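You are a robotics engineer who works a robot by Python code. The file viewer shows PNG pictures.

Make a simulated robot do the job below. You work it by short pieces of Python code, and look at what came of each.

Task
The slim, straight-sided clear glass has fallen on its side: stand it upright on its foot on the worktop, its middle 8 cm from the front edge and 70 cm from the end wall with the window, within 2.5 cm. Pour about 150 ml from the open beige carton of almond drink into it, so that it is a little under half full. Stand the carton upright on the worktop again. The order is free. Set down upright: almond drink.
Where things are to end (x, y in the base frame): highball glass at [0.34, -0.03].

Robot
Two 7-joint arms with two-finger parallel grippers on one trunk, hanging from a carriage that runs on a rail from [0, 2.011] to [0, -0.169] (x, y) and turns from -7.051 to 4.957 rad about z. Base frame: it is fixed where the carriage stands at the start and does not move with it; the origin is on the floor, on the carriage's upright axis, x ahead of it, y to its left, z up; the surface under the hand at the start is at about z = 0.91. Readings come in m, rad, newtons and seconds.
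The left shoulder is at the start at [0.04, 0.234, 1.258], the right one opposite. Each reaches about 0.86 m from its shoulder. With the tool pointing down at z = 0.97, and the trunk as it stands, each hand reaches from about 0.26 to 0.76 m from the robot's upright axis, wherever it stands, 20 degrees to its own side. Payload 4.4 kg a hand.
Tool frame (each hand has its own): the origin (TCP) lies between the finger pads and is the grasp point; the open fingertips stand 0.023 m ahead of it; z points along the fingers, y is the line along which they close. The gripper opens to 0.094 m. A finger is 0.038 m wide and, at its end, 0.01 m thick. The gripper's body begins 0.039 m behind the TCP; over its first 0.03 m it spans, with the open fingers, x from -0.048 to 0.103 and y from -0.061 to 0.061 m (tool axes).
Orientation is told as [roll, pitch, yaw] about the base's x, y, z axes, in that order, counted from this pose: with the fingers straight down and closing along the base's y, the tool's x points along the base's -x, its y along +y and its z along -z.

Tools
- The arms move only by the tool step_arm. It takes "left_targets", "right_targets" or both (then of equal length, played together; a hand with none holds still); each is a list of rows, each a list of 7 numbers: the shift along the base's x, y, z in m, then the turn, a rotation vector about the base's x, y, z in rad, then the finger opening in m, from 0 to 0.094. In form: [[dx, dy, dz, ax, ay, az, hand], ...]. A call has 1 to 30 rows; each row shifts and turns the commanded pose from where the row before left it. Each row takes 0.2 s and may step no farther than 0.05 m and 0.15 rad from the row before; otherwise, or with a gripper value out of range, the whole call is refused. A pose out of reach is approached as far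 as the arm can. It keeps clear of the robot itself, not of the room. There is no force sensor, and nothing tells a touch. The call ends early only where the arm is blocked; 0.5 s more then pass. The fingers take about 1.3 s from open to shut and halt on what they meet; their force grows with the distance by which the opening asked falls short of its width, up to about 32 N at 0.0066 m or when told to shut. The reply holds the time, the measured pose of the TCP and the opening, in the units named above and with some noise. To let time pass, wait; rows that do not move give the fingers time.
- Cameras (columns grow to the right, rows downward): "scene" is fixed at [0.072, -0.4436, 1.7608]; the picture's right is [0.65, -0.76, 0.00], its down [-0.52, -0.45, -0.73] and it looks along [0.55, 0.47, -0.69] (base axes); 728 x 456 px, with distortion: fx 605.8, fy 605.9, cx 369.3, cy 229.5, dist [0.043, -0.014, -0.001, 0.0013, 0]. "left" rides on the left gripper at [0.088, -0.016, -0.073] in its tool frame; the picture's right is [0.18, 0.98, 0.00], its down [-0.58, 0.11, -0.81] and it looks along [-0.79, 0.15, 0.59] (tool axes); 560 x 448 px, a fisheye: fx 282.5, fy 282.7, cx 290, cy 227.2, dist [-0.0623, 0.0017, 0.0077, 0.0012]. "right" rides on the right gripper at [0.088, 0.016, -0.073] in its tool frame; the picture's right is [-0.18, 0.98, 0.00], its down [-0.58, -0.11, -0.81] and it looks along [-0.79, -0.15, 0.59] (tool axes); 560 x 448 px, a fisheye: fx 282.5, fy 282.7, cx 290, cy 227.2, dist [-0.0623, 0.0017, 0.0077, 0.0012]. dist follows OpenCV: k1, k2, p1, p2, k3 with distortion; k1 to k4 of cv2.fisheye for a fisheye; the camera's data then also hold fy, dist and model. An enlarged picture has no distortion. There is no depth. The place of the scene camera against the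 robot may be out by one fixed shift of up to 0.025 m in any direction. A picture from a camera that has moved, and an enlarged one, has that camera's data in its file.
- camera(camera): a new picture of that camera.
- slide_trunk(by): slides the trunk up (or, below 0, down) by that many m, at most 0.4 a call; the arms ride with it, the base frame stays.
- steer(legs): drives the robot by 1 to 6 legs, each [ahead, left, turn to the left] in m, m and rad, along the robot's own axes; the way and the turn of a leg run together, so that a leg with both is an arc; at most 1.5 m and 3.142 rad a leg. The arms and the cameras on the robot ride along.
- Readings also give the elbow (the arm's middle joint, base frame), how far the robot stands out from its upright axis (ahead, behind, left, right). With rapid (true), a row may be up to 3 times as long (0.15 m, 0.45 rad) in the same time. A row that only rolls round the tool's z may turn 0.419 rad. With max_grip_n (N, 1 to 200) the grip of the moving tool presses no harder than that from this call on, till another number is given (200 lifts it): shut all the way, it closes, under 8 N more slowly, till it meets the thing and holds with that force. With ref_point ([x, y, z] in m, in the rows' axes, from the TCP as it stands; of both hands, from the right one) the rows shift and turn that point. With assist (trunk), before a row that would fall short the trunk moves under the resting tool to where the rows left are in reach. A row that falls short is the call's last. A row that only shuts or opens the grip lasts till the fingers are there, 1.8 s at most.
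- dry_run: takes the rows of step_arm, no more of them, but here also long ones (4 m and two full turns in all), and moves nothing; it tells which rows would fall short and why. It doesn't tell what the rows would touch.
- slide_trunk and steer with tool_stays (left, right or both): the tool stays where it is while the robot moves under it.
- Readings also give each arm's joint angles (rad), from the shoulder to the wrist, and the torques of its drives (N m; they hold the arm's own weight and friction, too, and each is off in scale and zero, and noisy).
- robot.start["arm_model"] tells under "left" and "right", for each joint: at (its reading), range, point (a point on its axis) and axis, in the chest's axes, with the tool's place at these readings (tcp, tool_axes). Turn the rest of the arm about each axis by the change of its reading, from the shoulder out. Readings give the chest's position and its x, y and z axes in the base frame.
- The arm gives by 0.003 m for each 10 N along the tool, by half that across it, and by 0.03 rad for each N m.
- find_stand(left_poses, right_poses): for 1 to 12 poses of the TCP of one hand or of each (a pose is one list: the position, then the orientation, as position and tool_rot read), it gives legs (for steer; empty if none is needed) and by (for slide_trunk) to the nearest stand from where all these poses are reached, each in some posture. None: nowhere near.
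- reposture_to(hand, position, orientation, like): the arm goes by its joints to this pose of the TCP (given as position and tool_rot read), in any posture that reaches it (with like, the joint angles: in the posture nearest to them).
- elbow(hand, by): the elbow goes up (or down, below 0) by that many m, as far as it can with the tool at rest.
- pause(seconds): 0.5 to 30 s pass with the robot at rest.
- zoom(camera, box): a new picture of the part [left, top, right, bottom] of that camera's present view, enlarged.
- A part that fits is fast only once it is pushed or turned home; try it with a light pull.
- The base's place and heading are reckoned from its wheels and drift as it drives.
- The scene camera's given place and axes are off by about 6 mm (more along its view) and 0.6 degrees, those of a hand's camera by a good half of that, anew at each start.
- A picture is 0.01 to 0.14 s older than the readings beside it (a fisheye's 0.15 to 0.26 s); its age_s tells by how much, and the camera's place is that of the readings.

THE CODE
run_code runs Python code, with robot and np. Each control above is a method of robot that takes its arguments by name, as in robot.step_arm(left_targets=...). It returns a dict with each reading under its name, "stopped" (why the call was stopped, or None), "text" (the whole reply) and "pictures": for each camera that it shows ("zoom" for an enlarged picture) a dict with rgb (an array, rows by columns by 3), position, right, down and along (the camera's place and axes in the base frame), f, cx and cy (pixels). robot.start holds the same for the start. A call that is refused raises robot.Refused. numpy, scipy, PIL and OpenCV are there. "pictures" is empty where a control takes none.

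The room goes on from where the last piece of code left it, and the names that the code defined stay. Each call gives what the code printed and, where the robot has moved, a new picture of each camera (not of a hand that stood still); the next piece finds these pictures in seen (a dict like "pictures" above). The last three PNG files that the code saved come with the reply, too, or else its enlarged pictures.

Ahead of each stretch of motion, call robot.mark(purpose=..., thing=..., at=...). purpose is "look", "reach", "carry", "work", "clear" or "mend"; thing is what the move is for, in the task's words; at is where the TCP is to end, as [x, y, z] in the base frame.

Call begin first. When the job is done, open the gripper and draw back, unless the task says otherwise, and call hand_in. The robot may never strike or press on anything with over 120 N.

Request:
begin()

```text
The code runs in /workdir/runs/start0.
time_s: 0.0
left_position: [0.498, 0.1437, 1.3714]
left_tool_rot: [0.001, -0.001, 0.001]
left_gripper_width: 0.0939
left_joint angles: [1.93, 0.527, -1.297, 1.566, -1.23, 2.011, -1.983]
left_joint torques: [17.45, -2.71, 7.34, -1.1, -0.18, -0.05, 0.05]
left_elbow: [0.3571, 0.3991, 1.3842]
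right_position: [0.5622, -0.264, 1.3094]
right_tool_rot: [0.0, 0.001, 0.001]
right_gripper_width: 0.0939
right_joint angles: [1.78, 0.703, -1.279, 1.457, -1.449, 2.011, -2.337]
right_joint torques: [21.83, -2.61, 8.54, -2.1, 0.11, 0.03, -0.09]
right_elbow: [0.3355, -0.4529, 1.3311]
trunk travel left (down, up): [-0.475, 0.295]
robot x, y, heading: [-0.0011, 0.001, -0.002]
stands out: [0.617, 0.094, 0.475, 0.533]
chest position: [0.0005, 0.0004, 1.2575]
chest axes: [[1.0, 0.0, 0.0], [0.0, 1.0, 0.0], [0.0, 0.0, 1.0]]
at 0 s; pictures: scene, right, left
```

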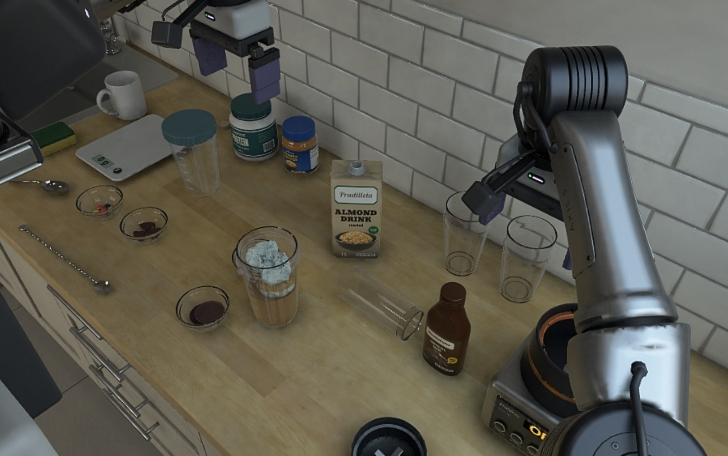

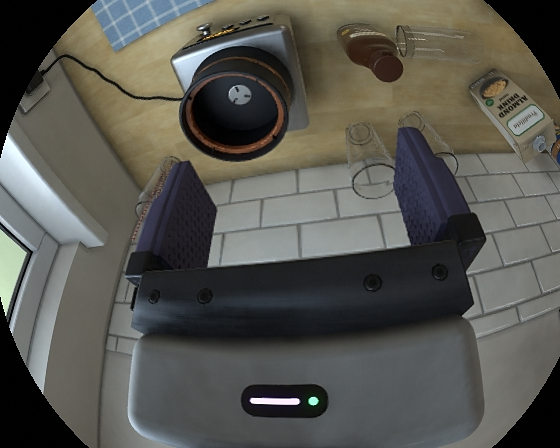

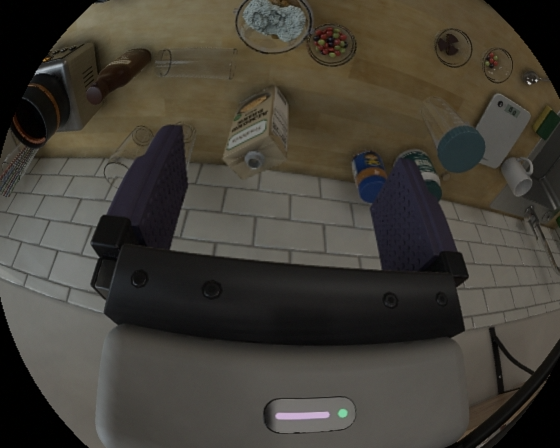

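```python
import cv2, json
from PIL import Image
print(robot.start.keys())
for k,v in robot.start['pictures'].items():
    print(k,{a:(b if a!='rgb' else b.shape) for a,b in v.items()})
print(robot.start['arm_model'])
Z={}
def zz(name,cam,box):
    r=robot.zoom(camera=cam,box=box)
    p=r['pictures']['zoom']; Z[name]=p
    Image.fromarray(p['rgb']).save(name+'.png')
    print(name,{a:(b if a!='rgb' else b.shape) for a,b in p.items()})
    return p
zz('s_glass','scene',[320,250,480,380])
zz('s_carton','scene',[290,145,430,275])
zz('l_mid','left',[130,10,330,190])
```

```text
dict_keys(['stopped', 'text', 'time_s', 'left_position', 'left_tool_rot', 'left_gripper_width', 'left_joint angles', 'left_joint torques', 'left_elbow', 'right_position', 'right_tool_rot', 'right_gripper_width', 'right_joint angles', 'right_joint torques', 'right_elbow', 'trunk travel left (down, up)', 'robot x, y, heading', 'stands out', 'chest position', 'chest axes', 'pictures', 'arm_model'])
scene {'position': array([ 0.072 , -0.4436,  1.7608]), 'right': array([ 0.65, -0.76,  0.  ]), 'down': array([-0.5219, -0.4464, -0.7269]), 'along': array([ 0.5524,  0.4724, -0.6868]), 'f': 605.8, 'cx': 369.3, 'cy': 229.5, 'fy': 605.9, 'dist': array([ 0.043 , -0.014 , -0.001 ,  0.0013,  0.    ]), 'model': 'radial', 'age_s': 0.108, 'rgb': (456, 728, 3)}
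right {'position': array([ 0.4751, -0.2473,  1.3832]), 'right': array([ 1.844e-01,  9.828e-01, -2.000e-04]), 'down': array([ 0.5813, -0.1088,  0.8064]), 'along': array([ 0.7925, -0.1489, -0.5914]), 'f': 282.5, 'cx': 290.0, 'cy': 227.2, 'fy': 282.7, 'dist': array([-0.0623,  0.0017,  0.0077,  0.0012]), 'model': 'fisheye', 'age_s': 0.175, 'rgb': (448, 560, 3)}
left {'position': array([0.4105, 0.1274, 1.4428]), 'right': array([-1.842e-01,  9.829e-01, -5.000e-04]), 'down': array([0.5812, 0.1093, 0.8064]), 'along': array([ 0.7927,  0.1482, -0.5914]), 'f': 282.5, 'cx': 290.0, 'cy': 227.2, 'fy': 282.7, 'dist': array([-0.0623,  0.0017,  0.0077,  0.0012]), 'model': 'fisheye', 'age_s': 0.191, 'rgb': (448, 560, 3)}
{'left': {'at': [1.93016, 0.52796, -1.29643, 1.56556, -1.23081, 2.00992, -1.98339], 'range': [[-1.15192, 2.96706], [-0.40143, 2.56563], [-2.56563, 2.56563], [0.03491, 2.51327], [-2.86234, 2.86234], [-2.00713, 2.00713], [-3.00197, 3.00197]], 'point': [[0.04, 0.1614, 0.0], [0.04, 0.2344, 0.0], [0.1309, 0.2909, 0.0341], [0.3541, 0.397, 0.1271], [0.4171, 0.3266, 0.1808], [0.4974, 0.1431, 0.2751], [0.4974, 0.1431, 0.2201]], 'axis': [[0.0, -1.0, 0.0], [-0.3517, 0.0, 0.9361], [-0.8087, -0.5038, -0.3038], [0.4663, -0.2341, -0.8531], [-0.3629, 0.8289, -0.4258], [0.9161, 0.4009, -0.0002], [-0.0001, 0.0007, 1.0]], 'slides': [False, False, False, False, False, False, False], 'tcp': [0.4974, 0.143, 0.1131], 'tool_axes': [[-1.0, 0.0, -0.0001], [0.0, 1.0, -0.0007], [0.0001, -0.0007, -1.0]]}, 'right': {'at': [1.77936, 0.70372, -1.27863, 1.45648, -1.4488, 2.00992, -2.33717], 'range': [[-1.15192, 2.96706], [-0.40143, 2.56563], [-2.56563, 2.56563], [0.03491, 2.51327], [-2.86234, 2.86234], [-2.00713, 2.00713], [-3.00197, 3.00197]], 'point': [[0.04, -0.1614, 0.0], [0.04, -0.2343, 0.0], [0.1238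, -0.307, 0.0178], [0.3365, -0.4538, 0.072], [0.4231, -0.4086, 0.1197], [0.5621, -0.2644, 0.2139], [0.5621, -0.2644, 0.1589]], 'axis': [[0.0, -1.0, 0.0], [0.2071, 0.0, -0.9783], [0.746, -0.647, 0.1579], [-0.3806, -0.2196, 0.8983], [0.628, 0.6517, 0.4254], [-0.72, 0.6939, 0.0], [0.0001, 0.0001, -1.0]], 'slides': [False, False, False, False, False, False, False], 'tcp': [0.5621, -0.2644, 0.0519], 'tool_axes': [[-1.0, 0.0005, -0.0001], [0.0005, 1.0, 0.0001], [0.0001, 0.0001, -1.0]]}}
s_glass {'position': array([ 0.072 , -0.4436,  1.7608]), 'right': array([ 0.65, -0.76,  0.  ]), 'down': array([-0.5219, -0.4464, -0.7269]), 'along': array([ 0.5524,  0.4724, -0.6868]), 'f': 2118.1, 'cx': 257.0, 'cy': -71.8, 'age_s': 0.108, 'rgb': (453, 728, 3)}
s_carton {'position': array([ 0.072 , -0.4436,  1.7608]), 'right': array([ 0.65, -0.76,  0.  ]), 'down': array([-0.5219, -0.4464, -0.7269]), 'along': array([ 0.5524,  0.4724, -0.6868]), 'f': 2115.5, 'cx': 396.5, 'cy': 294.5, 'age_s': 0.108, 'rgb': (453, 728, 3)}
l_mid {'position': array([0.4105, 0.1274, 1.4428]), 'right': array([-1.842e-01,  9.829e-01, -5.000e-04]), 'down': array([0.5812, 0.1093, 0.8064]), 'along': array([ 0.7927,  0.1482, -0.5914]), 'f': 491.5, 'cx': 463.5, 'cy': 625.4, 'age_s': 0.191, 'rgb': (560, 560, 3)}
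at 0 s; pictures: s_glass.png, s_carton.png, l_mid.png
```

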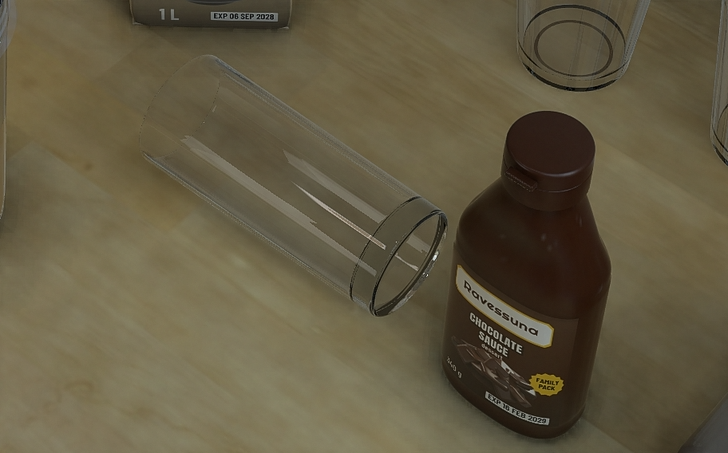

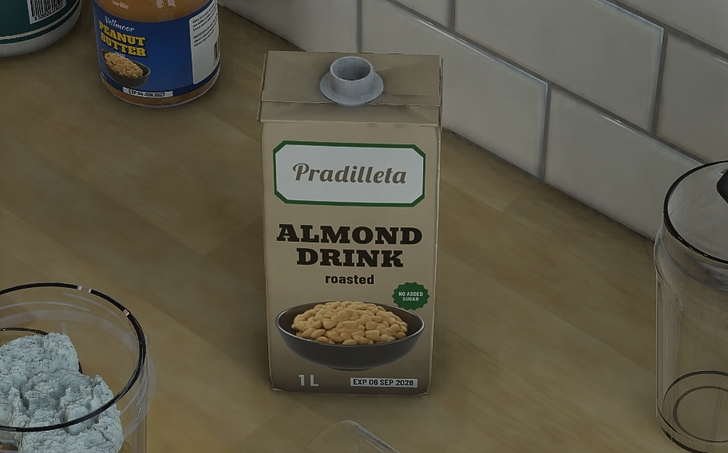

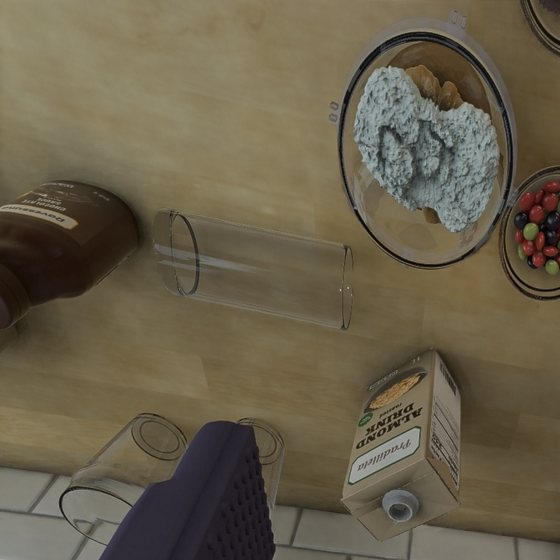

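```python
zz('r_glass','right',[370,0,510,110])
zz('r_carton','right',[450,50,560,180])
zz('l_carton','left',[205,75,315,185])
```

```text
r_glass {'position': array([ 0.4751, -0.2473,  1.3832]), 'right': array([ 1.844e-01,  9.828e-01, -2.000e-04]), 'down': array([ 0.5813, -0.1088,  0.8064]), 'along': array([ 0.7925, -0.1489, -0.5914]), 'f': 306.2, 'cx': -96.9, 'cy': 656.5, 'age_s': 0.175, 'rgb': (560, 560, 3)}
r_carton {'position': array([ 0.4751, -0.2473,  1.3832]), 'right': array([ 1.844e-01,  9.828e-01, -2.000e-04]), 'down': array([ 0.5813, -0.1088,  0.8064]), 'along': array([ 0.7925, -0.1489, -0.5914]), 'f': 287.3, 'cx': -56.2, 'cy': 615.8, 'age_s': 0.175, 'rgb': (560, 560, 3)}
l_carton {'position': array([0.4105, 0.1274, 1.4428]), 'right': array([-1.842e-01,  9.829e-01, -5.000e-04]), 'down': array([0.5812, 0.1093, 0.8064]), 'along': array([ 0.7927,  0.1482, -0.5914]), 'f': 1147.8, 'cx': 426.9, 'cy': 733.2, 'age_s': 0.191, 'rgb': (560, 560, 3)}
at 0 s; pictures: r_glass.png, r_carton.png, l_carton.png
```

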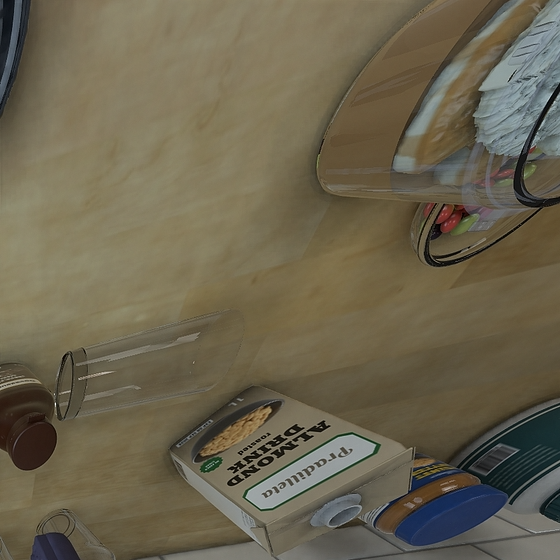

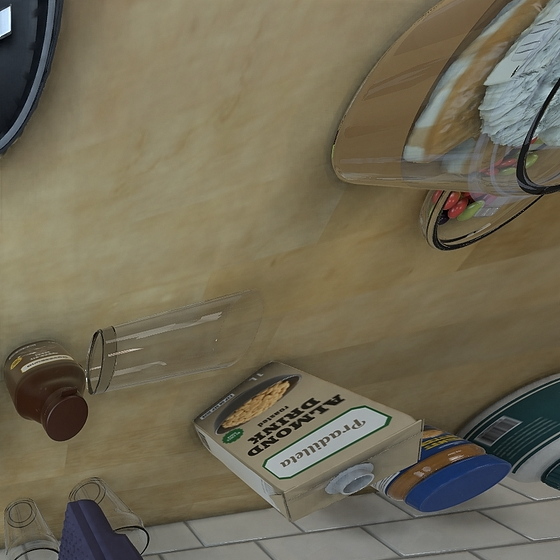

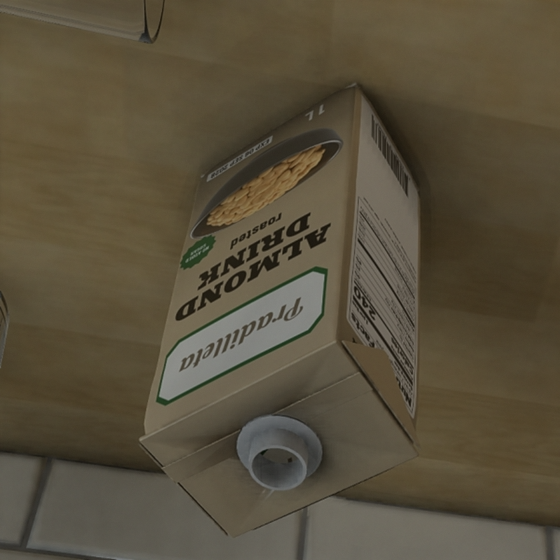

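```python
zz('l_glass','left',[145,15,255,115])
zz('s_front','scene',[120,200,530,456])
zz('s_top','scene',[305,145,410,215])
```

```text
l_glass {'position': array([0.4105, 0.1274, 1.4428]), 'right': array([-1.842e-01,  9.829e-01, -5.000e-04]), 'down': array([0.5812, 0.1093, 0.8064]), 'along': array([ 0.7927,  0.1482, -0.5914]), 'f': 754.4, 'cx': 631.5, 'cy': 881.9, 'age_s': 0.191, 'rgb': (560, 560, 3)}
s_front {'position': array([ 0.072 , -0.4436,  1.7608]), 'right': array([ 0.65, -0.76,  0.  ]), 'down': array([-0.5219, -0.4464, -0.7269]), 'along': array([ 0.5524,  0.4724, -0.6868]), 'f': 1077.6, 'cx': 442.1, 'cy': 52.3, 'age_s': 0.108, 'rgb': (453, 728, 3)}
s_top {'position': array([ 0.072 , -0.4436,  1.7608]), 'right': array([ 0.65, -0.76,  0.  ]), 'down': array([-0.5219, -0.4464, -0.7269]), 'along': array([ 0.5524,  0.4724, -0.6868]), 'f': 3928.2, 'cx': 440.4, 'cy': 547.0, 'age_s': 0.108, 'rgb': (453, 728, 3)}
at 0 s; pictures: l_glass.png, s_front.png, s_top.png
```

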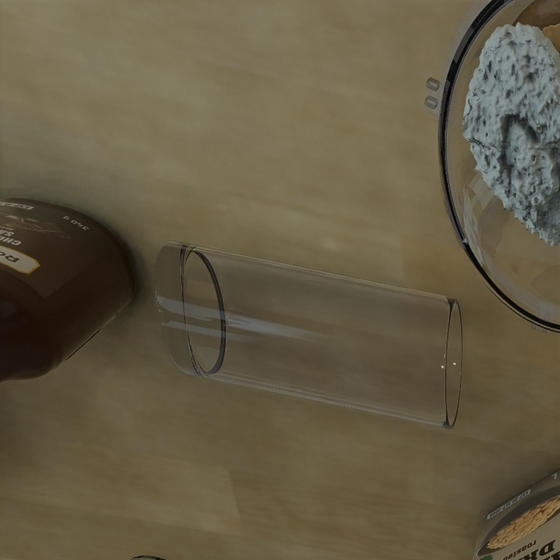

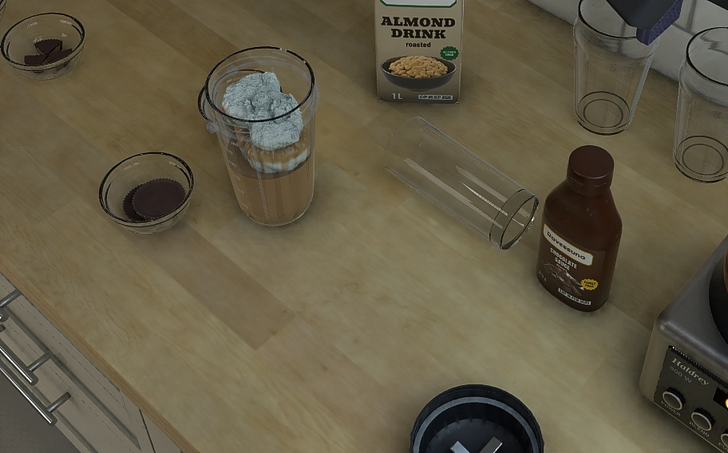

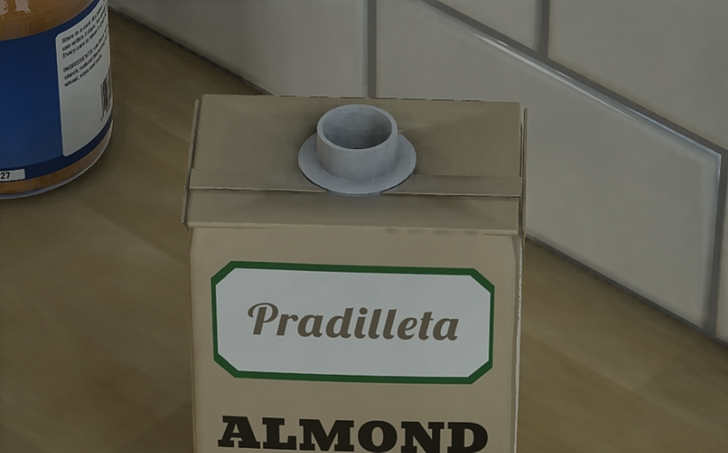

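```python
from scipy.spatial.transform import Rotation as Rot
from scipy.optimize import least_squares
np.set_printoptions(precision=4,suppress=True,linewidth=150)
def ray(p,u,v):
    fx=p['f']; fy=p.get('fy',fx)
    K=np.array([[fx,0,p['cx']],[0,fy,p['cy']],[0,0,1.]])
    pt=np.array([[[u,v]]],float)
    m=p.get('model')
    if m=='fisheye':
        xd=(u-p['cx'])/fx; yd=(v-p['cy'])/fy; td=np.hypot(xd,yd); k=p['dist']; t=td
        for i in range(30):
            t=td/(1+k[0]*t**2+k[1]*t**4+k[2]*t**6+k[3]*t**8)
        s=np.sin(t)/max(td,1e-9)
        c=np.array([xd*s,yd*s,np.cos(t)])
    elif m=='radial':
        x,y=cv2.undistortPoints(pt,K,np.array(p['dist']))[0,0]; c=np.array([x,y,1])
    else:
        c=np.array([(u-p['cx'])/fx,(v-p['cy'])/fy,1])
    d=c[0]*p['right']+c[1]*p['down']+c[2]*p['along']
    return np.array(p['position']),d/np.linalg.norm(d)
def proj(p,X):
    X=np.atleast_2d(X)-p['position']
    M=np.linalg.inv(np.stack([p['right'],p['down'],p['along']],1))
    c=X@M.T
    fx=p['f']; fy=p.get('fy',fx); m=p.get('model')
    if m=='fisheye':
        r=np.hypot(c[:,0],c[:,1]); t=np.arctan2(r,c[:,2]); k=p['dist']
        td=t*(1+k[0]*t**2+k[1]*t**4+k[2]*t**6+k[3]*t**8)
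        x=c[:,0]/np.maximum(r,1e-9)*td; y=c[:,1]/np.maximum(r,1e-9)*td
    else:
        x=c[:,0]/c[:,2]; y=c[:,1]/c[:,2]
        if m=='radial':
            k1,k2,p1,p2,k3=p['dist']; r2=x*x+y*y; f=1+k1*r2+k2*r2**2+k3*r2**3
            x,y=x*f+2*p1*x*y+p2*(r2+2*x*x), y*f+p1*(r2+2*y*y)+2*p2*x*y
    return np.stack([fx*x+p['cx'],fy*y+p['cy']],1)
def onz(p,u,v,z):
    o,d=ray(p,u,v); return o+d*(z-o[2])/d[2]
def tri(obs):
    A=np.zeros((3,3));b=np.zeros(3);rs=[]
    for p,u,v in obs:
        o,d=ray(p,u,v); M=np.eye(3)-np.outer(d,d); A+=M; b+=M@o; rs.append((o,M))
    X=np.linalg.solve(A,b)
    return X,[round(float(np.linalg.norm(M@(X-o))),4) for o,M in rs]
S0=robot.start['pictures']
sc,lc,rc,st,rg=Z['s_carton'],Z['l_carton'],Z['r_carton'],Z['s_top'],Z['r_glass']
pts={
'spout':[(st,357,127),(lc,279,468),(rc,356,483)],
'top FL':[(st,189,224),(lc,338,341),(rc,419,421)],
'top FR':[(st,521,233),(lc,143,437),(rc,283,493)],
'top BR':[(st,520,103),(lc,233,536),(rc,291,522)],
'top BL':[(st,202,95),(lc,416,455),(rc,417,461)],
'bot FL':[(sc,273,390),(lc,356,84),(rc,274,361)],
'bot FR':[(sc,428,394),(lc,203,169),(rc,194,421)],
}
for k,o in pts.items():
    print(k,tri(o),'LR',tri(o[1:]),'SL',tri(o[:2]))
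```

```text
spout (array([0.7012, 0.1257, 1.1115]), [0.0032, 0.0002, 0.0032]) LR (array([0.7005, 0.1258, 1.1099]), [0.0015, 0.0015]) SL (array([0.7017, 0.1257, 1.1133]), [0.0016, 0.0016])
top FL (array([0.6519, 0.1412, 1.1002]), [0.0028, 0.0008, 0.0021]) LR (array([0.6517, 0.1412, 1.0982]), [0.0005, 0.0005]) SL (array([0.6506, 0.1408, 1.1033]), [0.0015, 0.0015])
top FR (array([0.7078, 0.074 , 1.0993]), [0.0025, 0.0012, 0.0013]) LR (array([0.7068, 0.0744, 1.0986]), [0.0001, 0.0001]) SL (array([0.709 , 0.0741, 1.0989]), [0.0018, 0.0018])
top BR (array([0.7512, 0.11  , 1.1   ]), [0.0024, 0.0005, 0.0019]) LR (array([0.7503, 0.1102, 1.0992]), [0.0007, 0.0007]) SL (array([0.7524, 0.1101, 1.1001]), [0.0014, 0.0014])
top BL (array([0.6937, 0.1761, 1.1019]), [0.0032, 0.0, 0.0033]) LR (array([0.6932, 0.1762, 1.0999]), [0.0016, 0.0016]) SL (array([0.6933, 0.1757, 1.1046]), [0.0015, 0.0015])
bot FL (array([0.6507, 0.1407, 0.9131]), [0.0008, 0.0003, 0.0005]) LR (array([0.651 , 0.1404, 0.9128]), [0.0, 0.0]) SL (array([0.6498, 0.1405, 0.9144]), [0.0004, 0.0004])
bot FR (array([0.7047, 0.075 , 0.9118]), [0.0005, 0.002, 0.0018]) LR (array([0.7044, 0.0752, 0.912 ]), [0.0019, 0.0019]) SL (array([0.7038, 0.0748, 0.9115]), [0.0011, 0.0011])
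at 0 s; pictures: none, as the robot has not moved
```

```python
lg,sg,lm,sf=Z['l_glass'],Z['s_glass'],Z['l_mid'],Z['s_front']
for z in (0.94,):
    print('left rim',onz(lg,452,298,z),onz(lg,449,428,z))
    print('left foot',onz(lg,166,243,z),onz(lg,181,373,z))
    print('right',onz(rc,96,330,z),onz(rc,92,395,z),onz(rc,250,292,z),onz(rc,235,368,z))
    print('scene',onz(sg,441,212,z),onz(sg,377,316,z),onz(sg,210,55,z),onz(sg,142,150,z))
print('bottle cap',tri([(sg,550,143),(rc,66,417),(S0['left'],93,95)]))
print('bottle base',onz(sg,444,370,.91),onz(sg,540,438,.91),onz(sg,582,410,.91), onz(lg,135,290,.91))
print('cup rim',tri([(sf,260,84),(S0['left'],274,19)]), 'cup base',onz(sf,277,200,.91))
print('front edge',onz(sf,0,275,.91),onz(sf,195,453,.91),onz(S0['scene'],0,231,.91))
print('bowl',onz(sf,152,210,.91),onz(sf,147,185,.95))
print('blade lid',onz(sf,477,440,.94),onz(sf,477,386,.94))
print('glass1',onz(sf,604,112,.91),'glass2',onz(sf,702,158,.91))
print('wall',onz(S0['scene'],410,195,.91),onz(S0['scene'],690,350,.91))
print('blender',onz(sf,641,394,.91),onz(sf,655,320,1.0))
print('pb',onz(S0['scene'],301,163,.91),onz(S0['scene'],256,148,.91),onz(S0['scene'],203,185,.91))
# top-down map
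def topdown(p,z,x0=0.2,x1=0.9,y0=-0.75,y1=0.6,res=0.001):
    xs=np.arange(x1,x0,-res); ys=np.arange(y1,y0,-res)
    X,Y=np.meshgrid(xs,ys,indexing='ij')
    uv=proj(p,np.stack([X.ravel(),Y.ravel(),np.full(X.size,z)],1)).astype(np.float32)
    im=cv2.remap(p['rgb'],uv[:,0].reshape(X.shape),uv[:,1].reshape(X.shape),cv2.INTER_LINEAR)
    for x in np.arange(np.ceil(x0*10)/10,x1,0.1):
        r=int((x1-x)/res); cv2.line(im,(0,r),(im.shape[1],r),(255,255,0),1); cv2.putText(im,'%.1f'%x,(2,r-2),0,0.4,(255,255,0))
    for y in np.arange(np.ceil(y0*10)/10,y1,0.1):
        c=int((y1-y)/res); cv2.line(im,(c,0),(c,im.shape[0]),(255,255,0),1); cv2.putText(im,'%.1f'%y,(c+2,12),0,0.4,(255,255,0))
    return im
Image.fromarray(topdown(S0['scene'],0.91)).save('td_s.png')
Image.fromarray(topdown(S0['left'],0.91)).save('td_l.png')
Image.fromarray(topdown(S0['right'],0.91)).save('td_r.png')
```

```text
left rim [0.5705 0.057  0.94  ] [0.6382 0.0548 0.94  ]
left foot [ 0.5739 -0.09    0.94  ] [ 0.6367 -0.0996  0.94  ]
right [ 0.5743 -0.0947  0.94  ] [ 0.6364 -0.0857  0.94  ] [0.5737 0.0543 0.94  ] [0.6397 0.0767 0.94  ]
scene [ 0.6361 -0.0809  0.94  ] [ 0.5662 -0.0956  0.94  ] [0.6415 0.0762 0.94  ] [0.5695 0.0587 0.94  ]
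bottle cap (array([ 0.5955, -0.1582,  1.0863]), [0.0007, 0.0006, 0.0002])
bottle base [ 0.5803 -0.1268  0.91  ] [ 0.5791 -0.1835  0.91  ] [ 0.6046 -0.1898  0.91  ] [ 0.6099 -0.1271  0.91  ]
cup rim (array([0.4784, 0.1189, 1.0837]), [0.0021, 0.0021]) cup base [0.4845 0.1272 0.91  ]
front edge [0.2528 0.2597 0.91  ] [ 0.258  -0.0163  0.91  ] [0.2686 0.7041 0.91  ]
bowl [0.3949 0.2125 0.91  ] [0.3959 0.2097 0.95  ]
blade lid [ 0.4058 -0.195   0.94  ] [ 0.4427 -0.165   0.94  ]
glass1 [ 0.7988 -0.0534  0.91  ] glass2 [ 0.8104 -0.1683  0.91  ]
wall [0.8968 0.1453 0.91  ] [ 0.8812 -0.4562  0.91  ]
blender [ 0.5421 -0.2668  0.91  ] [ 0.5554 -0.2582  1.    ]
pb [0.8237 0.407  0.91  ] [0.7955 0.5299 0.91  ] [0.626 0.514 0.91 ]
at 0 s; pictures: td_s.png, td_l.png, td_r.png
```

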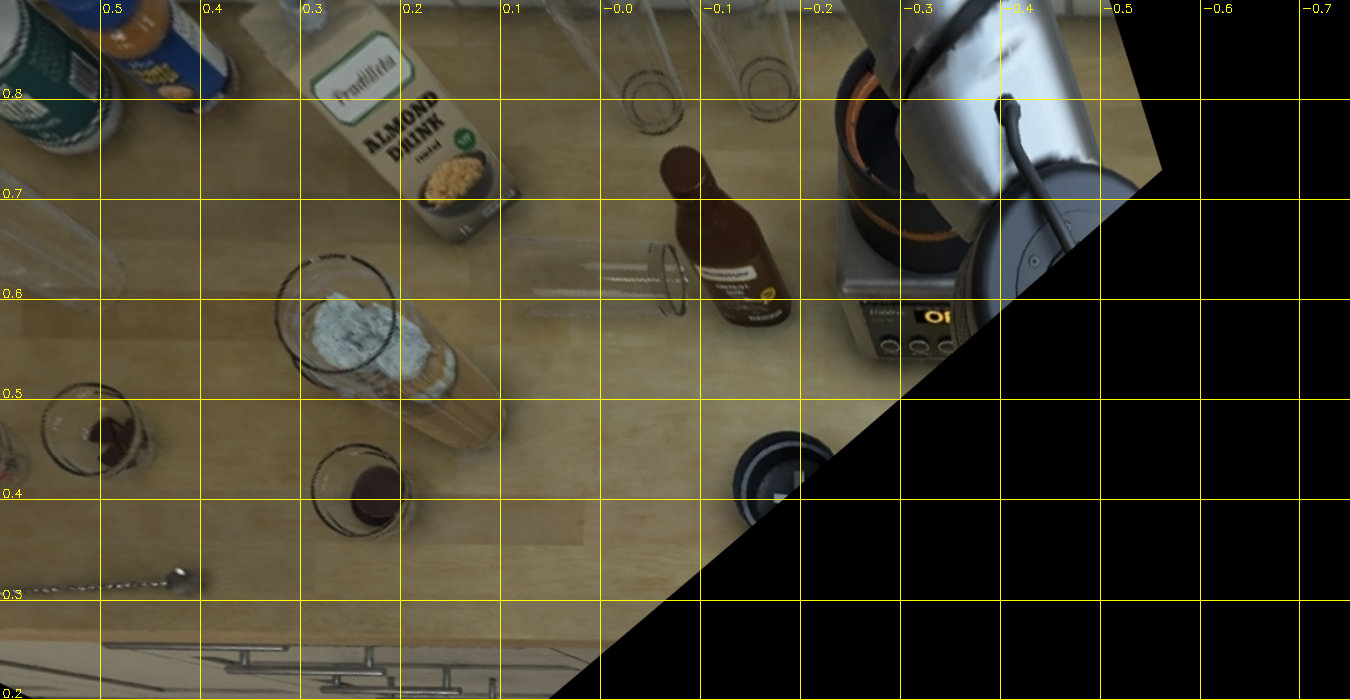

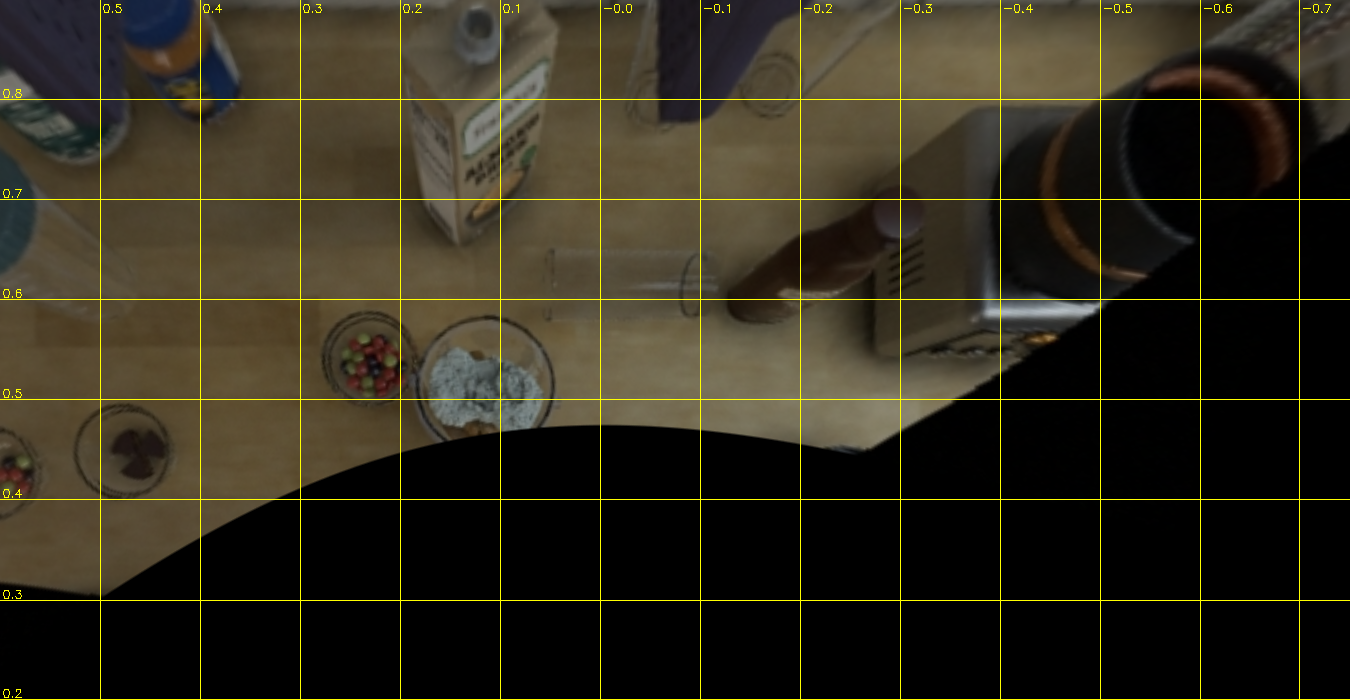

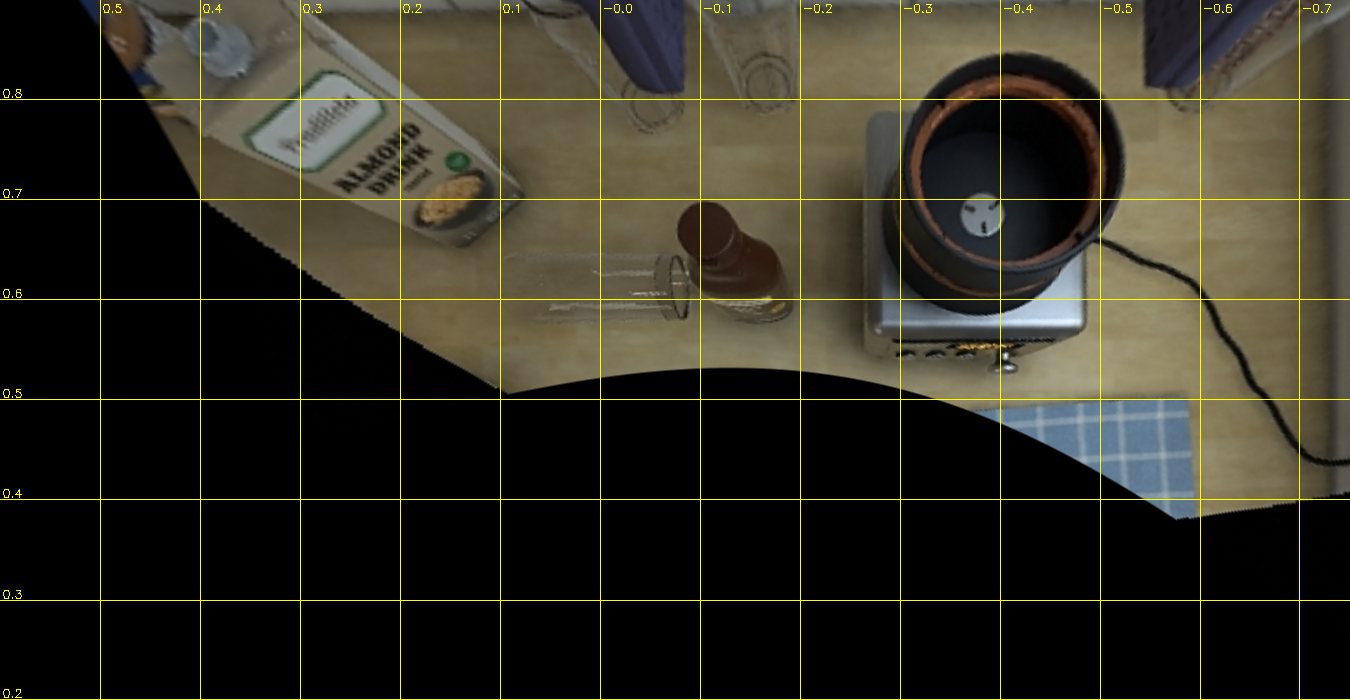

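```python
def circle(c,a,r,n=72):
    a=np.array(a,float);a/=np.linalg.norm(a)
    u=np.cross(a,[0.3,0.5,0.8]);u/=np.linalg.norm(u);v=np.cross(a,u)
    t=np.linspace(0,2*np.pi,n)
    return np.array(c)+r*(np.outer(np.cos(t),u)+np.outer(np.sin(t),v))
def overlay(p,curves,gain=1.5,s=1,dots=True):
    im=np.clip(p['rgb'].astype(float)*gain,0,255).astype(np.uint8)
    if s!=1: im=cv2.resize(im,None,fx=s,fy=s,interpolation=cv2.INTER_CUBIC)
    for c in curves:
        uv=(proj(p,c)+0.5)*s-0.5
        for q in uv:
            if abs(q).max()<5000: cv2.circle(im,(int(round(q[0])),int(round(q[1]))),1,(255,0,0),-1)
    return im
R_=0.032
foot=np.array([0.605,-0.091,0.91+R_]);mouth=np.array([0.605,0.059,0.91+R_])
cs=[circle(foot,mouth-foot,R_,36),circle(mouth,mouth-foot,R_,36)]
Image.fromarray(overlay(lg,cs,s=2)[300:1000,150:1100]).save('o1.png')
Image.fromarray(overlay(sg,cs,s=1.5)).save('o2.png')
Image.fromarray(overlay(rc,cs,s=3)[750:1300,150:900]).save('o3.png')
```

```text
at 0 s; pictures: o1.png, o2.png, o3.png
```

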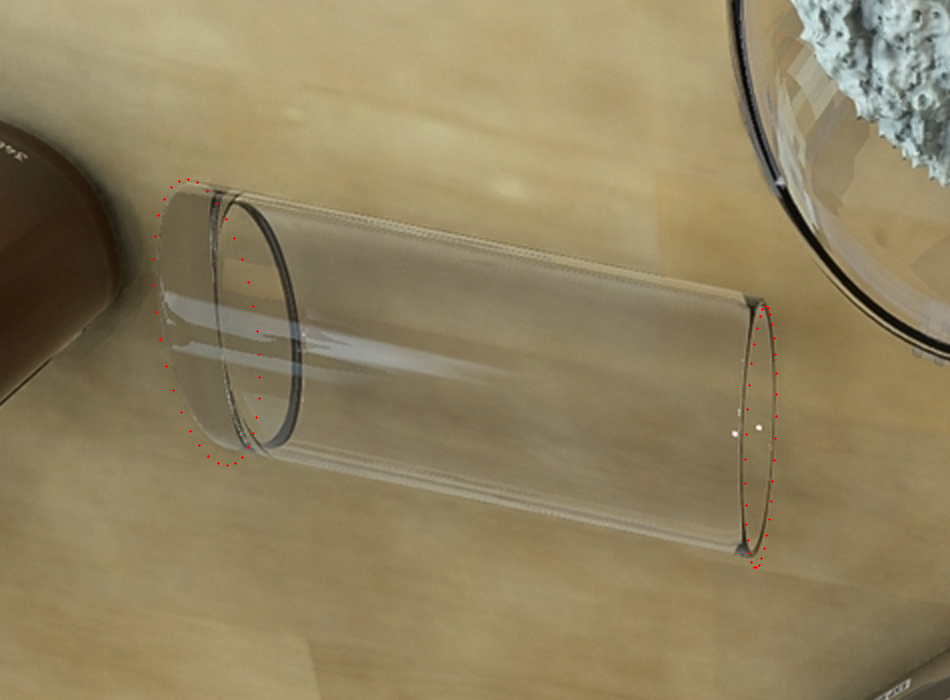

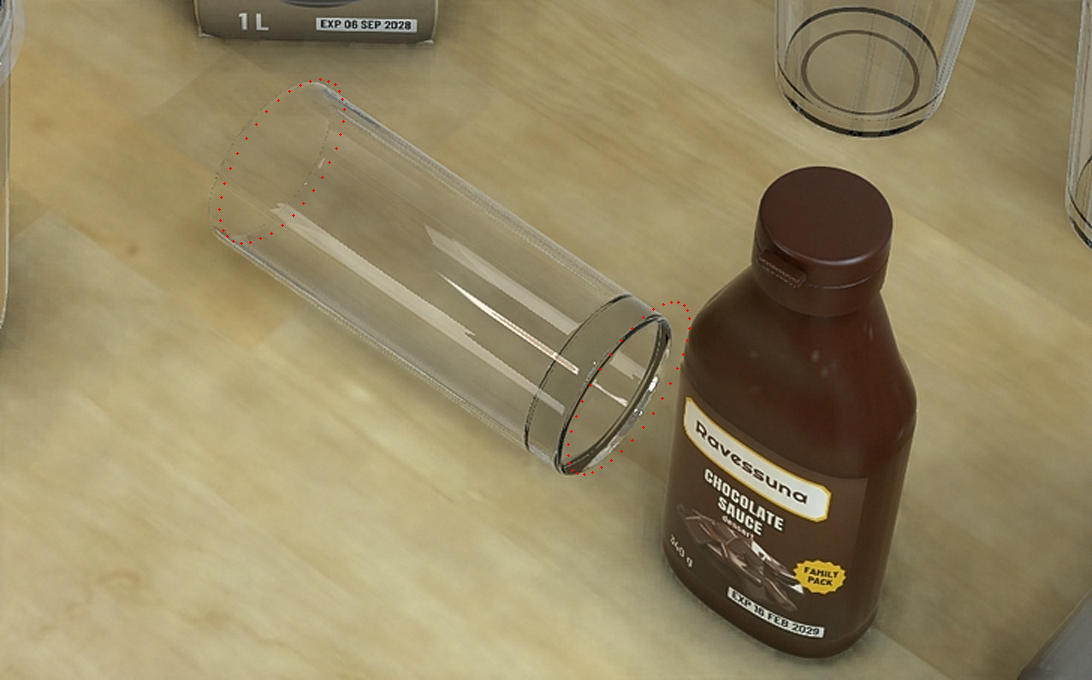

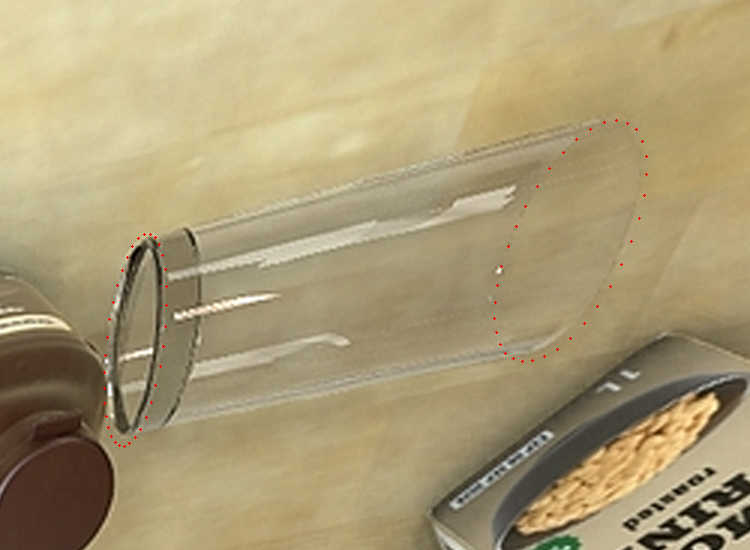

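```python
zz('s_rh','scene',[420,30,728,300])
zz('s_lh','scene',[120,0,320,125])
```

```text
s_rh {'position': array([ 0.072 , -0.4436,  1.7608]), 'right': array([ 0.65, -0.76,  0.  ]), 'down': array([-0.5219, -0.4464, -0.7269]), 'along': array([ 0.5524,  0.4724, -0.6868]), 'f': 1022.2, 'cx': 106.6, 'cy': 334.5, 'age_s': 0.108, 'rgb': (453, 728, 3)}
s_lh {'position': array([ 0.072 , -0.4436,  1.7608]), 'right': array([ 0.65, -0.76,  0.  ]), 'down': array([-0.5219, -0.4464, -0.7269]), 'along': array([ 0.5524,  0.4724, -0.6868]), 'f': 2210.3, 'cx': 905.4, 'cy': 831.3, 'age_s': 0.108, 'rgb': (453, 728, 3)}
at 0 s; pictures: s_rh.png, s_lh.png
```

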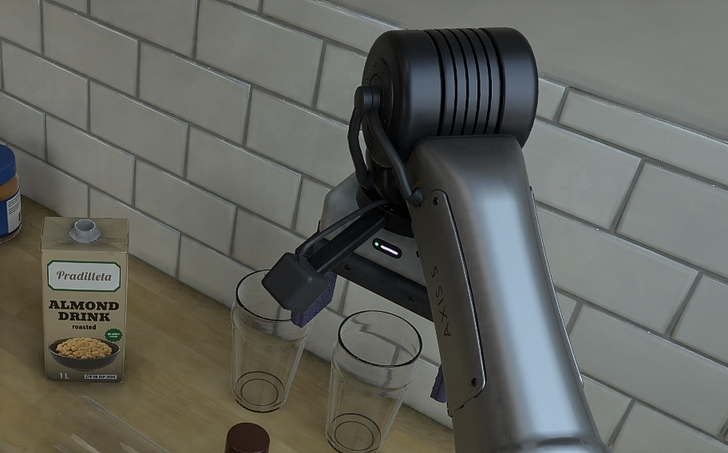

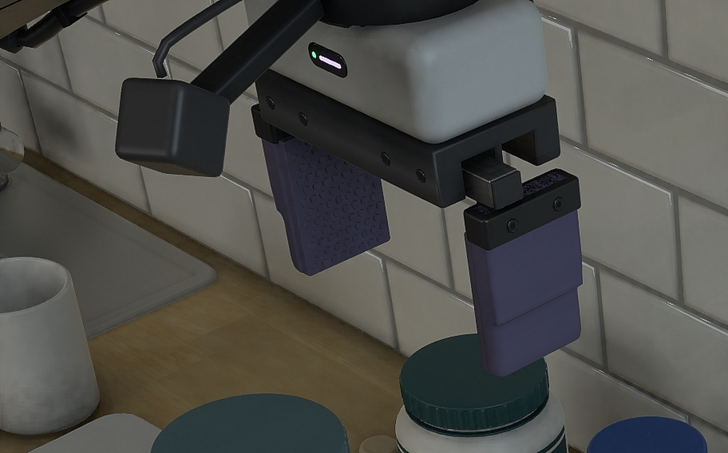

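```python
from scipy.interpolate import CubicSpline, PchipInterpolator
from scipy.spatial.transform import Slerp, RotationSpline
R0=np.diag([-1.,1,-1])
def Rrpy(rpy): return Rot.from_euler('xyz',rpy).as_matrix()@R0
def rpy_of(R): return Rot.from_matrix(R@R0.T).as_euler('xyz')
def rv(v): return Rot.from_rotvec(v).as_matrix()
def Rz(d): return rv([0,0,np.radians(d)])
def Rx(d): return rv([np.radians(d),0,0])
def Ry(d): return rv([0,np.radians(d),0])
def horiz(yaw,pitch=0,roll=0):
    # tool z along heading yaw, pitched down, tool x up; roll about tool z
    B=np.array([[0,0,1.],[0,-1,0],[1,0,0]])  # columns x=up,y=-Y,z=+X
    return Rz(yaw)@Ry(pitch)@B@Rz(roll)
print(np.linalg.det(horiz(0)))
cmd={h:[np.array(robot.start[h+'_position']),R0.copy(),0.094] for h in('left','right')}
def to_rows(start,poses):
    p,R,g=start; rows=[]
    for q,Q,gg in poses:
        rows.append([float(x) for x in [*(np.array(q)-p),*Rot.from_matrix(Q@R.T).as_rotvec(),gg]]); p,R=np.array(q),Q
    return rows
AM=robot.start['arm_model']
def fk(h,q,chest=np.array([0,0,1.2575]),Rc=np.eye(3)):
    m=AM[h]; T=np.eye(4); P=[]
    for i in range(7):
        a=np.array(m['axis'][i]);a/=np.linalg.norm(a);pt=np.array(m['point'][i])
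        P.append(T[:3,:3]@pt+T[:3,3])
        Ri=rv(a*(q[i]-m['at'][i]));Ti=np.eye(4);Ti[:3,:3]=Ri;Ti[:3,3]=pt-Ri@pt;T=T@Ti
    tcp=T[:3,:3]@np.array(m['tcp'])+T[:3,3];R=T[:3,:3]@np.array(m['tool_axes']).T
    return Rc@tcp+chest,Rc@R,np.array(P)@Rc.T+chest
def ik(h,p,R,q0,chest=np.array([0,0,1.2575]),Rc=np.eye(3),w=0.01):
    rg_=np.array(AM[h]['range'])
    def f(q):
        t,Q,_=fk(h,q,chest,Rc)
        return np.r_[(t-p)*10,Rot.from_matrix(Q@R.T).as_rotvec(),w*(q-q0)]
    s=least_squares(f,np.clip(q0,rg_[:,0]+1e-3,rg_[:,1]-1e-3),bounds=(rg_[:,0],rg_[:,1]))
    return s.x,np.linalg.norm(s.fun[:6])
Rg=Rz(-90)@R0
print(Rg)
for yaw in (30,45,60):
    poses=[([0.603,-0.012,1.10],Rg,0.094),([0.603,-0.012,0.944],Rg,0.094),([0.603,-0.012,1.02],Rg,0.06),([0.34,-0.03,1.04],horiz(yaw),0.06),([0.34,-0.03,0.988],horiz(yaw),0.06)]
    r=robot.dry_run(right_targets=to_rows(cmd['right'],poses)); print(yaw,r['text'])
```

```text
1.0
[[-0.  1.  0.]
 [ 1.  0.  0.]
 [ 0.  0. -1.]]
30 every row is in reach
45 every row is in reach
60 every row is in reach
at 0 s; pictures: scene
```

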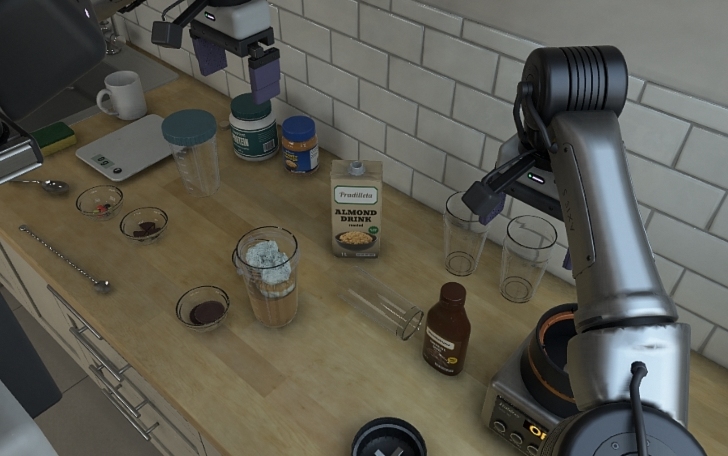

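```python
def follow(h,q,start,poses,chest=np.array([0,0,1.2575]),Rc=np.eye(3),n=8):
    p,R=start[:2]
    for P,Q,_ in poses:
        sl=Slerp([0,1],Rot.from_matrix([R,Q]))
        for t in np.linspace(0,1,n+1)[1:]:
            q,e=ik(h,np.array(p)+(np.array(P)-p)*t,sl(t).as_matrix(),q,chest,Rc)
        J=fk(h,q,chest,Rc)[2]
        print('  ',np.round(P,3),'err %.3f'%e,'q',np.round(q,2),'elbow',np.round(J[3],3),'wrist',np.round(J[5],3))
        p,R=np.array(P),Q
    return q
for yaw in (30,45,60):
    print(yaw)
    poses=[([0.603,-0.012,1.10],Rg,0.094),([0.603,-0.012,0.944],Rg,0.094),([0.603,-0.012,1.02],Rg,0.06),([0.34,-0.03,1.04],horiz(yaw),0.06),([0.34,-0.03,0.988],horiz(yaw),0.06)]
    d=horiz(yaw)[:,2]
    poses.append((np.array([0.34,-0.03,1.0])-0.11*d,horiz(yaw),0.094))
    follow('right',np.array(AM['right']['at']),cmd['right'],poses)
print('left')
cy=-50.1
dC=horiz(cy)[:,2]
C=np.array([0.701,0.125,1.01])
for pitch in (0,):
  for yaw in (0,20):
    poses=[(C-0.11*dC+[0,0,0.05],horiz(cy,pitch),0.094),(C-0.015*dC,horiz(cy,pitch),0.094),(C-0.015*dC+[0,0,0.2],horiz(cy,pitch),0.05),([0.33,0.05,1.2],horiz(yaw,pitch),0.05),([0.33,0.05,1.08],horiz(yaw,pitch,45),0.05),([0.33,0.08,1.09],horiz(yaw,pitch,90),0.05)]
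    print(poses[-1][1][:,0])
    follow('left',np.array(AM['left']['at']),cmd['left'],poses)
    print(robot.dry_run(left_targets=to_rows(cmd['left'],poses))['text'])
```

```text
30
   [ 0.603 -0.012  1.1  ] err 0.000 q [ 1.51  0.2  -1.45  1.25 -1.67  1.65 -0.53] elbow [ 0.413 -0.277  1.238] wrist [ 0.603 -0.012  1.262]
   [ 0.603 -0.012  0.944] err 0.000 q [ 1.3   0.16 -1.55  1.14 -1.81  1.43 -0.58] elbow [ 0.401 -0.264  1.157] wrist [ 0.603 -0.012  1.106]
   [ 0.603 -0.012  1.02 ] err 0.000 q [ 1.4   0.19 -1.5   1.22 -1.74  1.54 -0.54] elbow [ 0.409 -0.275  1.196] wrist [ 0.603 -0.012  1.182]
   [ 0.34 -0.03  1.04] err 0.000 q [-0.44 -0.11 -0.43  2.46 -2.84  0.59 -0.53] elbow [-0.092 -0.18   0.91 ] wrist [ 0.2   -0.111  1.04 ]
   [ 0.34  -0.03   0.988] err 0.000 q [-0.46 -0.02 -0.43  2.33 -2.78  0.4  -0.54] elbow [-0.1   -0.215  0.909] wrist [ 0.2   -0.111  0.988]
   [ 0.245 -0.085  1.   ] err 0.030 q [-0.75  0.23 -0.42  2.51 -2.76  0.17 -0.5 ] elbow [-0.189 -0.307  0.968] wrist [ 0.105 -0.165  0.994]
45
   [ 0.603 -0.012  1.1  ] err 0.000 q [ 1.51  0.2  -1.45  1.25 -1.67  1.65 -0.53] elbow [ 0.413 -0.277  1.238] wrist [ 0.603 -0.012  1.262]
   [ 0.603 -0.012  0.944] err 0.000 q [ 1.3   0.16 -1.55  1.14 -1.81  1.43 -0.58] elbow [ 0.401 -0.264  1.157] wrist [ 0.603 -0.012  1.106]
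   [ 0.603 -0.012  1.02 ] err 0.000 q [ 1.4   0.19 -1.5   1.22 -1.74  1.54 -0.54] elbow [ 0.409 -0.275  1.196] wrist [ 0.603 -0.012  1.182]
   [ 0.34 -0.03  1.04] err 0.000 q [-0.17  0.33 -0.58  2.45 -2.86  0.54 -0.06] elbow [ 0.005 -0.34   0.899] wrist [ 0.225 -0.145  1.04 ]
   [ 0.34  -0.03   0.988] err 0.000 q [-0.21  0.38 -0.61  2.32 -2.85  0.35 -0.09] elbow [-0.01  -0.356  0.905] wrist [ 0.225 -0.145  0.988]
   [ 0.262 -0.108  1.   ] err 0.002 q [-0.52  0.63 -0.46  2.51 -2.83  0.17 -0.06] elbow [-0.09  -0.445  0.975] wrist [ 0.148 -0.222  1.   ]
60
   [ 0.603 -0.012  1.1  ] err 0.000 q [ 1.51  0.2  -1.45  1.25 -1.67  1.65 -0.53] elbow [ 0.413 -0.277  1.238] wrist [ 0.603 -0.012  1.262]
   [ 0.603 -0.012  0.944] err 0.000 q [ 1.3   0.16 -1.55  1.14 -1.81  1.43 -0.58] elbow [ 0.401 -0.264  1.157] wrist [ 0.603 -0.012  1.106]
   [ 0.603 -0.012  1.02 ] err 0.000 q [ 1.4   0.19 -1.5   1.22 -1.74  1.54 -0.54] elbow [ 0.409 -0.275  1.196] wrist [ 0.603 -0.012  1.182]
   [ 0.34 -0.03  1.04] err 0.000 q [ 0.15  0.67 -0.84  2.4  -2.78  0.35  0.21] elbow [ 0.107 -0.447  0.955] wrist [ 0.259 -0.17   1.04 ]
   [ 0.34  -0.03   0.988] err 0.000 q [ 0.11  0.68 -0.89  2.28 -2.81  0.19  0.17] elbow [ 0.093 -0.45   0.954] wrist [ 0.259 -0.17   0.988]
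   [ 0.285 -0.125  1.   ] err 0.000 q [-0.17  0.99 -0.7   2.43 -2.79 -0.03  0.2 ] elbow [ 0.026 -0.537  1.036] wrist [ 0.204 -0.266  1.   ]
left
[ 0. -1.  0.]
   [0.63  0.209 1.06 ] err 0.000 q [ 0.73  0.81 -0.86  1.6  -0.66  0.3  -1.45] elbow [0.239 0.489 1.065] wrist [0.527 0.334 1.06 ]
   [0.691 0.137 1.01 ] err 0.000 q [ 0.78  0.51 -0.86  1.27 -0.7   0.37 -1.58] elbow [0.291 0.398 1.031] wrist [0.587 0.261 1.01 ]
   [0.691 0.137 1.21 ] err 0.000 q [ 1.34  0.74 -1.35  1.53 -0.65  0.12 -1.09] elbow [0.331 0.464 1.197] wrist [0.587 0.261 1.21 ]
   [0.33 0.05 1.2 ] err 0.271 q [ 0.4  -0.04 -1.15  2.51 -1.25 -1.72 -2.64] elbow [0.197 0.191 0.919] wrist [0.18  0.003 1.185]
   [0.33 0.05 1.08] err 0.000 q [ 0.25  0.33 -1.25  2.49 -1.11 -1.53 -3.  ] elbow [0.14  0.326 0.907] wrist [0.168 0.05  1.08 ]
   [0.33 0.08 1.09] err 0.306 q [ 1.13  0.49 -2.07  2.51 -0.92 -2.01 -3.  ] elbow [0.344 0.385 1.096] wrist [0.184 0.102 1.057]
left hand would fall short: row 4, 5, 6 (row 4: joint 4 at its end (1 is at the shoulder); short by 0.12 m and 0.297 rad; the last pose is in reach with the trunk moved by 0.05 m; with assist the robot looks for a place from which the rows are in reach)
[ 0.342  -0.9397  0.    ]
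   [0.63  0.209 1.06 ] err 0.000 q [ 0.73  0.81 -0.86  1.6  -0.66  0.3  -1.45] elbow [0.239 0.489 1.065] wrist [0.527 0.334 1.06 ]
   [0.691 0.137 1.01 ] err 0.000 q [ 0.78  0.51 -0.86  1.27 -0.7   0.37 -1.58] elbow [0.291 0.398 1.031] wrist [0.587 0.261 1.01 ]
   [0.691 0.137 1.21 ] err 0.000 q [ 1.34  0.74 -1.35  1.53 -0.65  0.12 -1.09] elbow [0.331 0.464 1.197] wrist [0.587 0.261 1.21 ]
   [0.33 0.05 1.2 ] err 0.000 q [ 0.55 -0.04 -1.22  2.5  -1.31 -2.01 -2.68] elbow [0.246 0.189 0.946] wrist [ 0.178 -0.005  1.2  ]
   [0.33 0.05 1.08] err 0.000 q [ 0.46  0.21 -1.41  2.36 -1.28 -2.   -3.  ] elbow [0.21  0.281 0.926] wrist [ 0.178 -0.005  1.08 ]
   [0.33 0.08 1.09] err 0.532 q [ 0.95  0.5  -1.87  2.51 -0.92 -2.01 -3.  ] elbow [0.314 0.389 1.052] wrist [0.184 0.09  1.066]
left hand would fall short: row 4, 6 (row 4: joint 4, 6 at its end (1 is at the shoulder); short by 0.083 m and 0.279 rad; another posture of the arm reaches the last pose; with assist the robot looks for a place from which the rows are in reach)
at 0 s; pictures: scene
```

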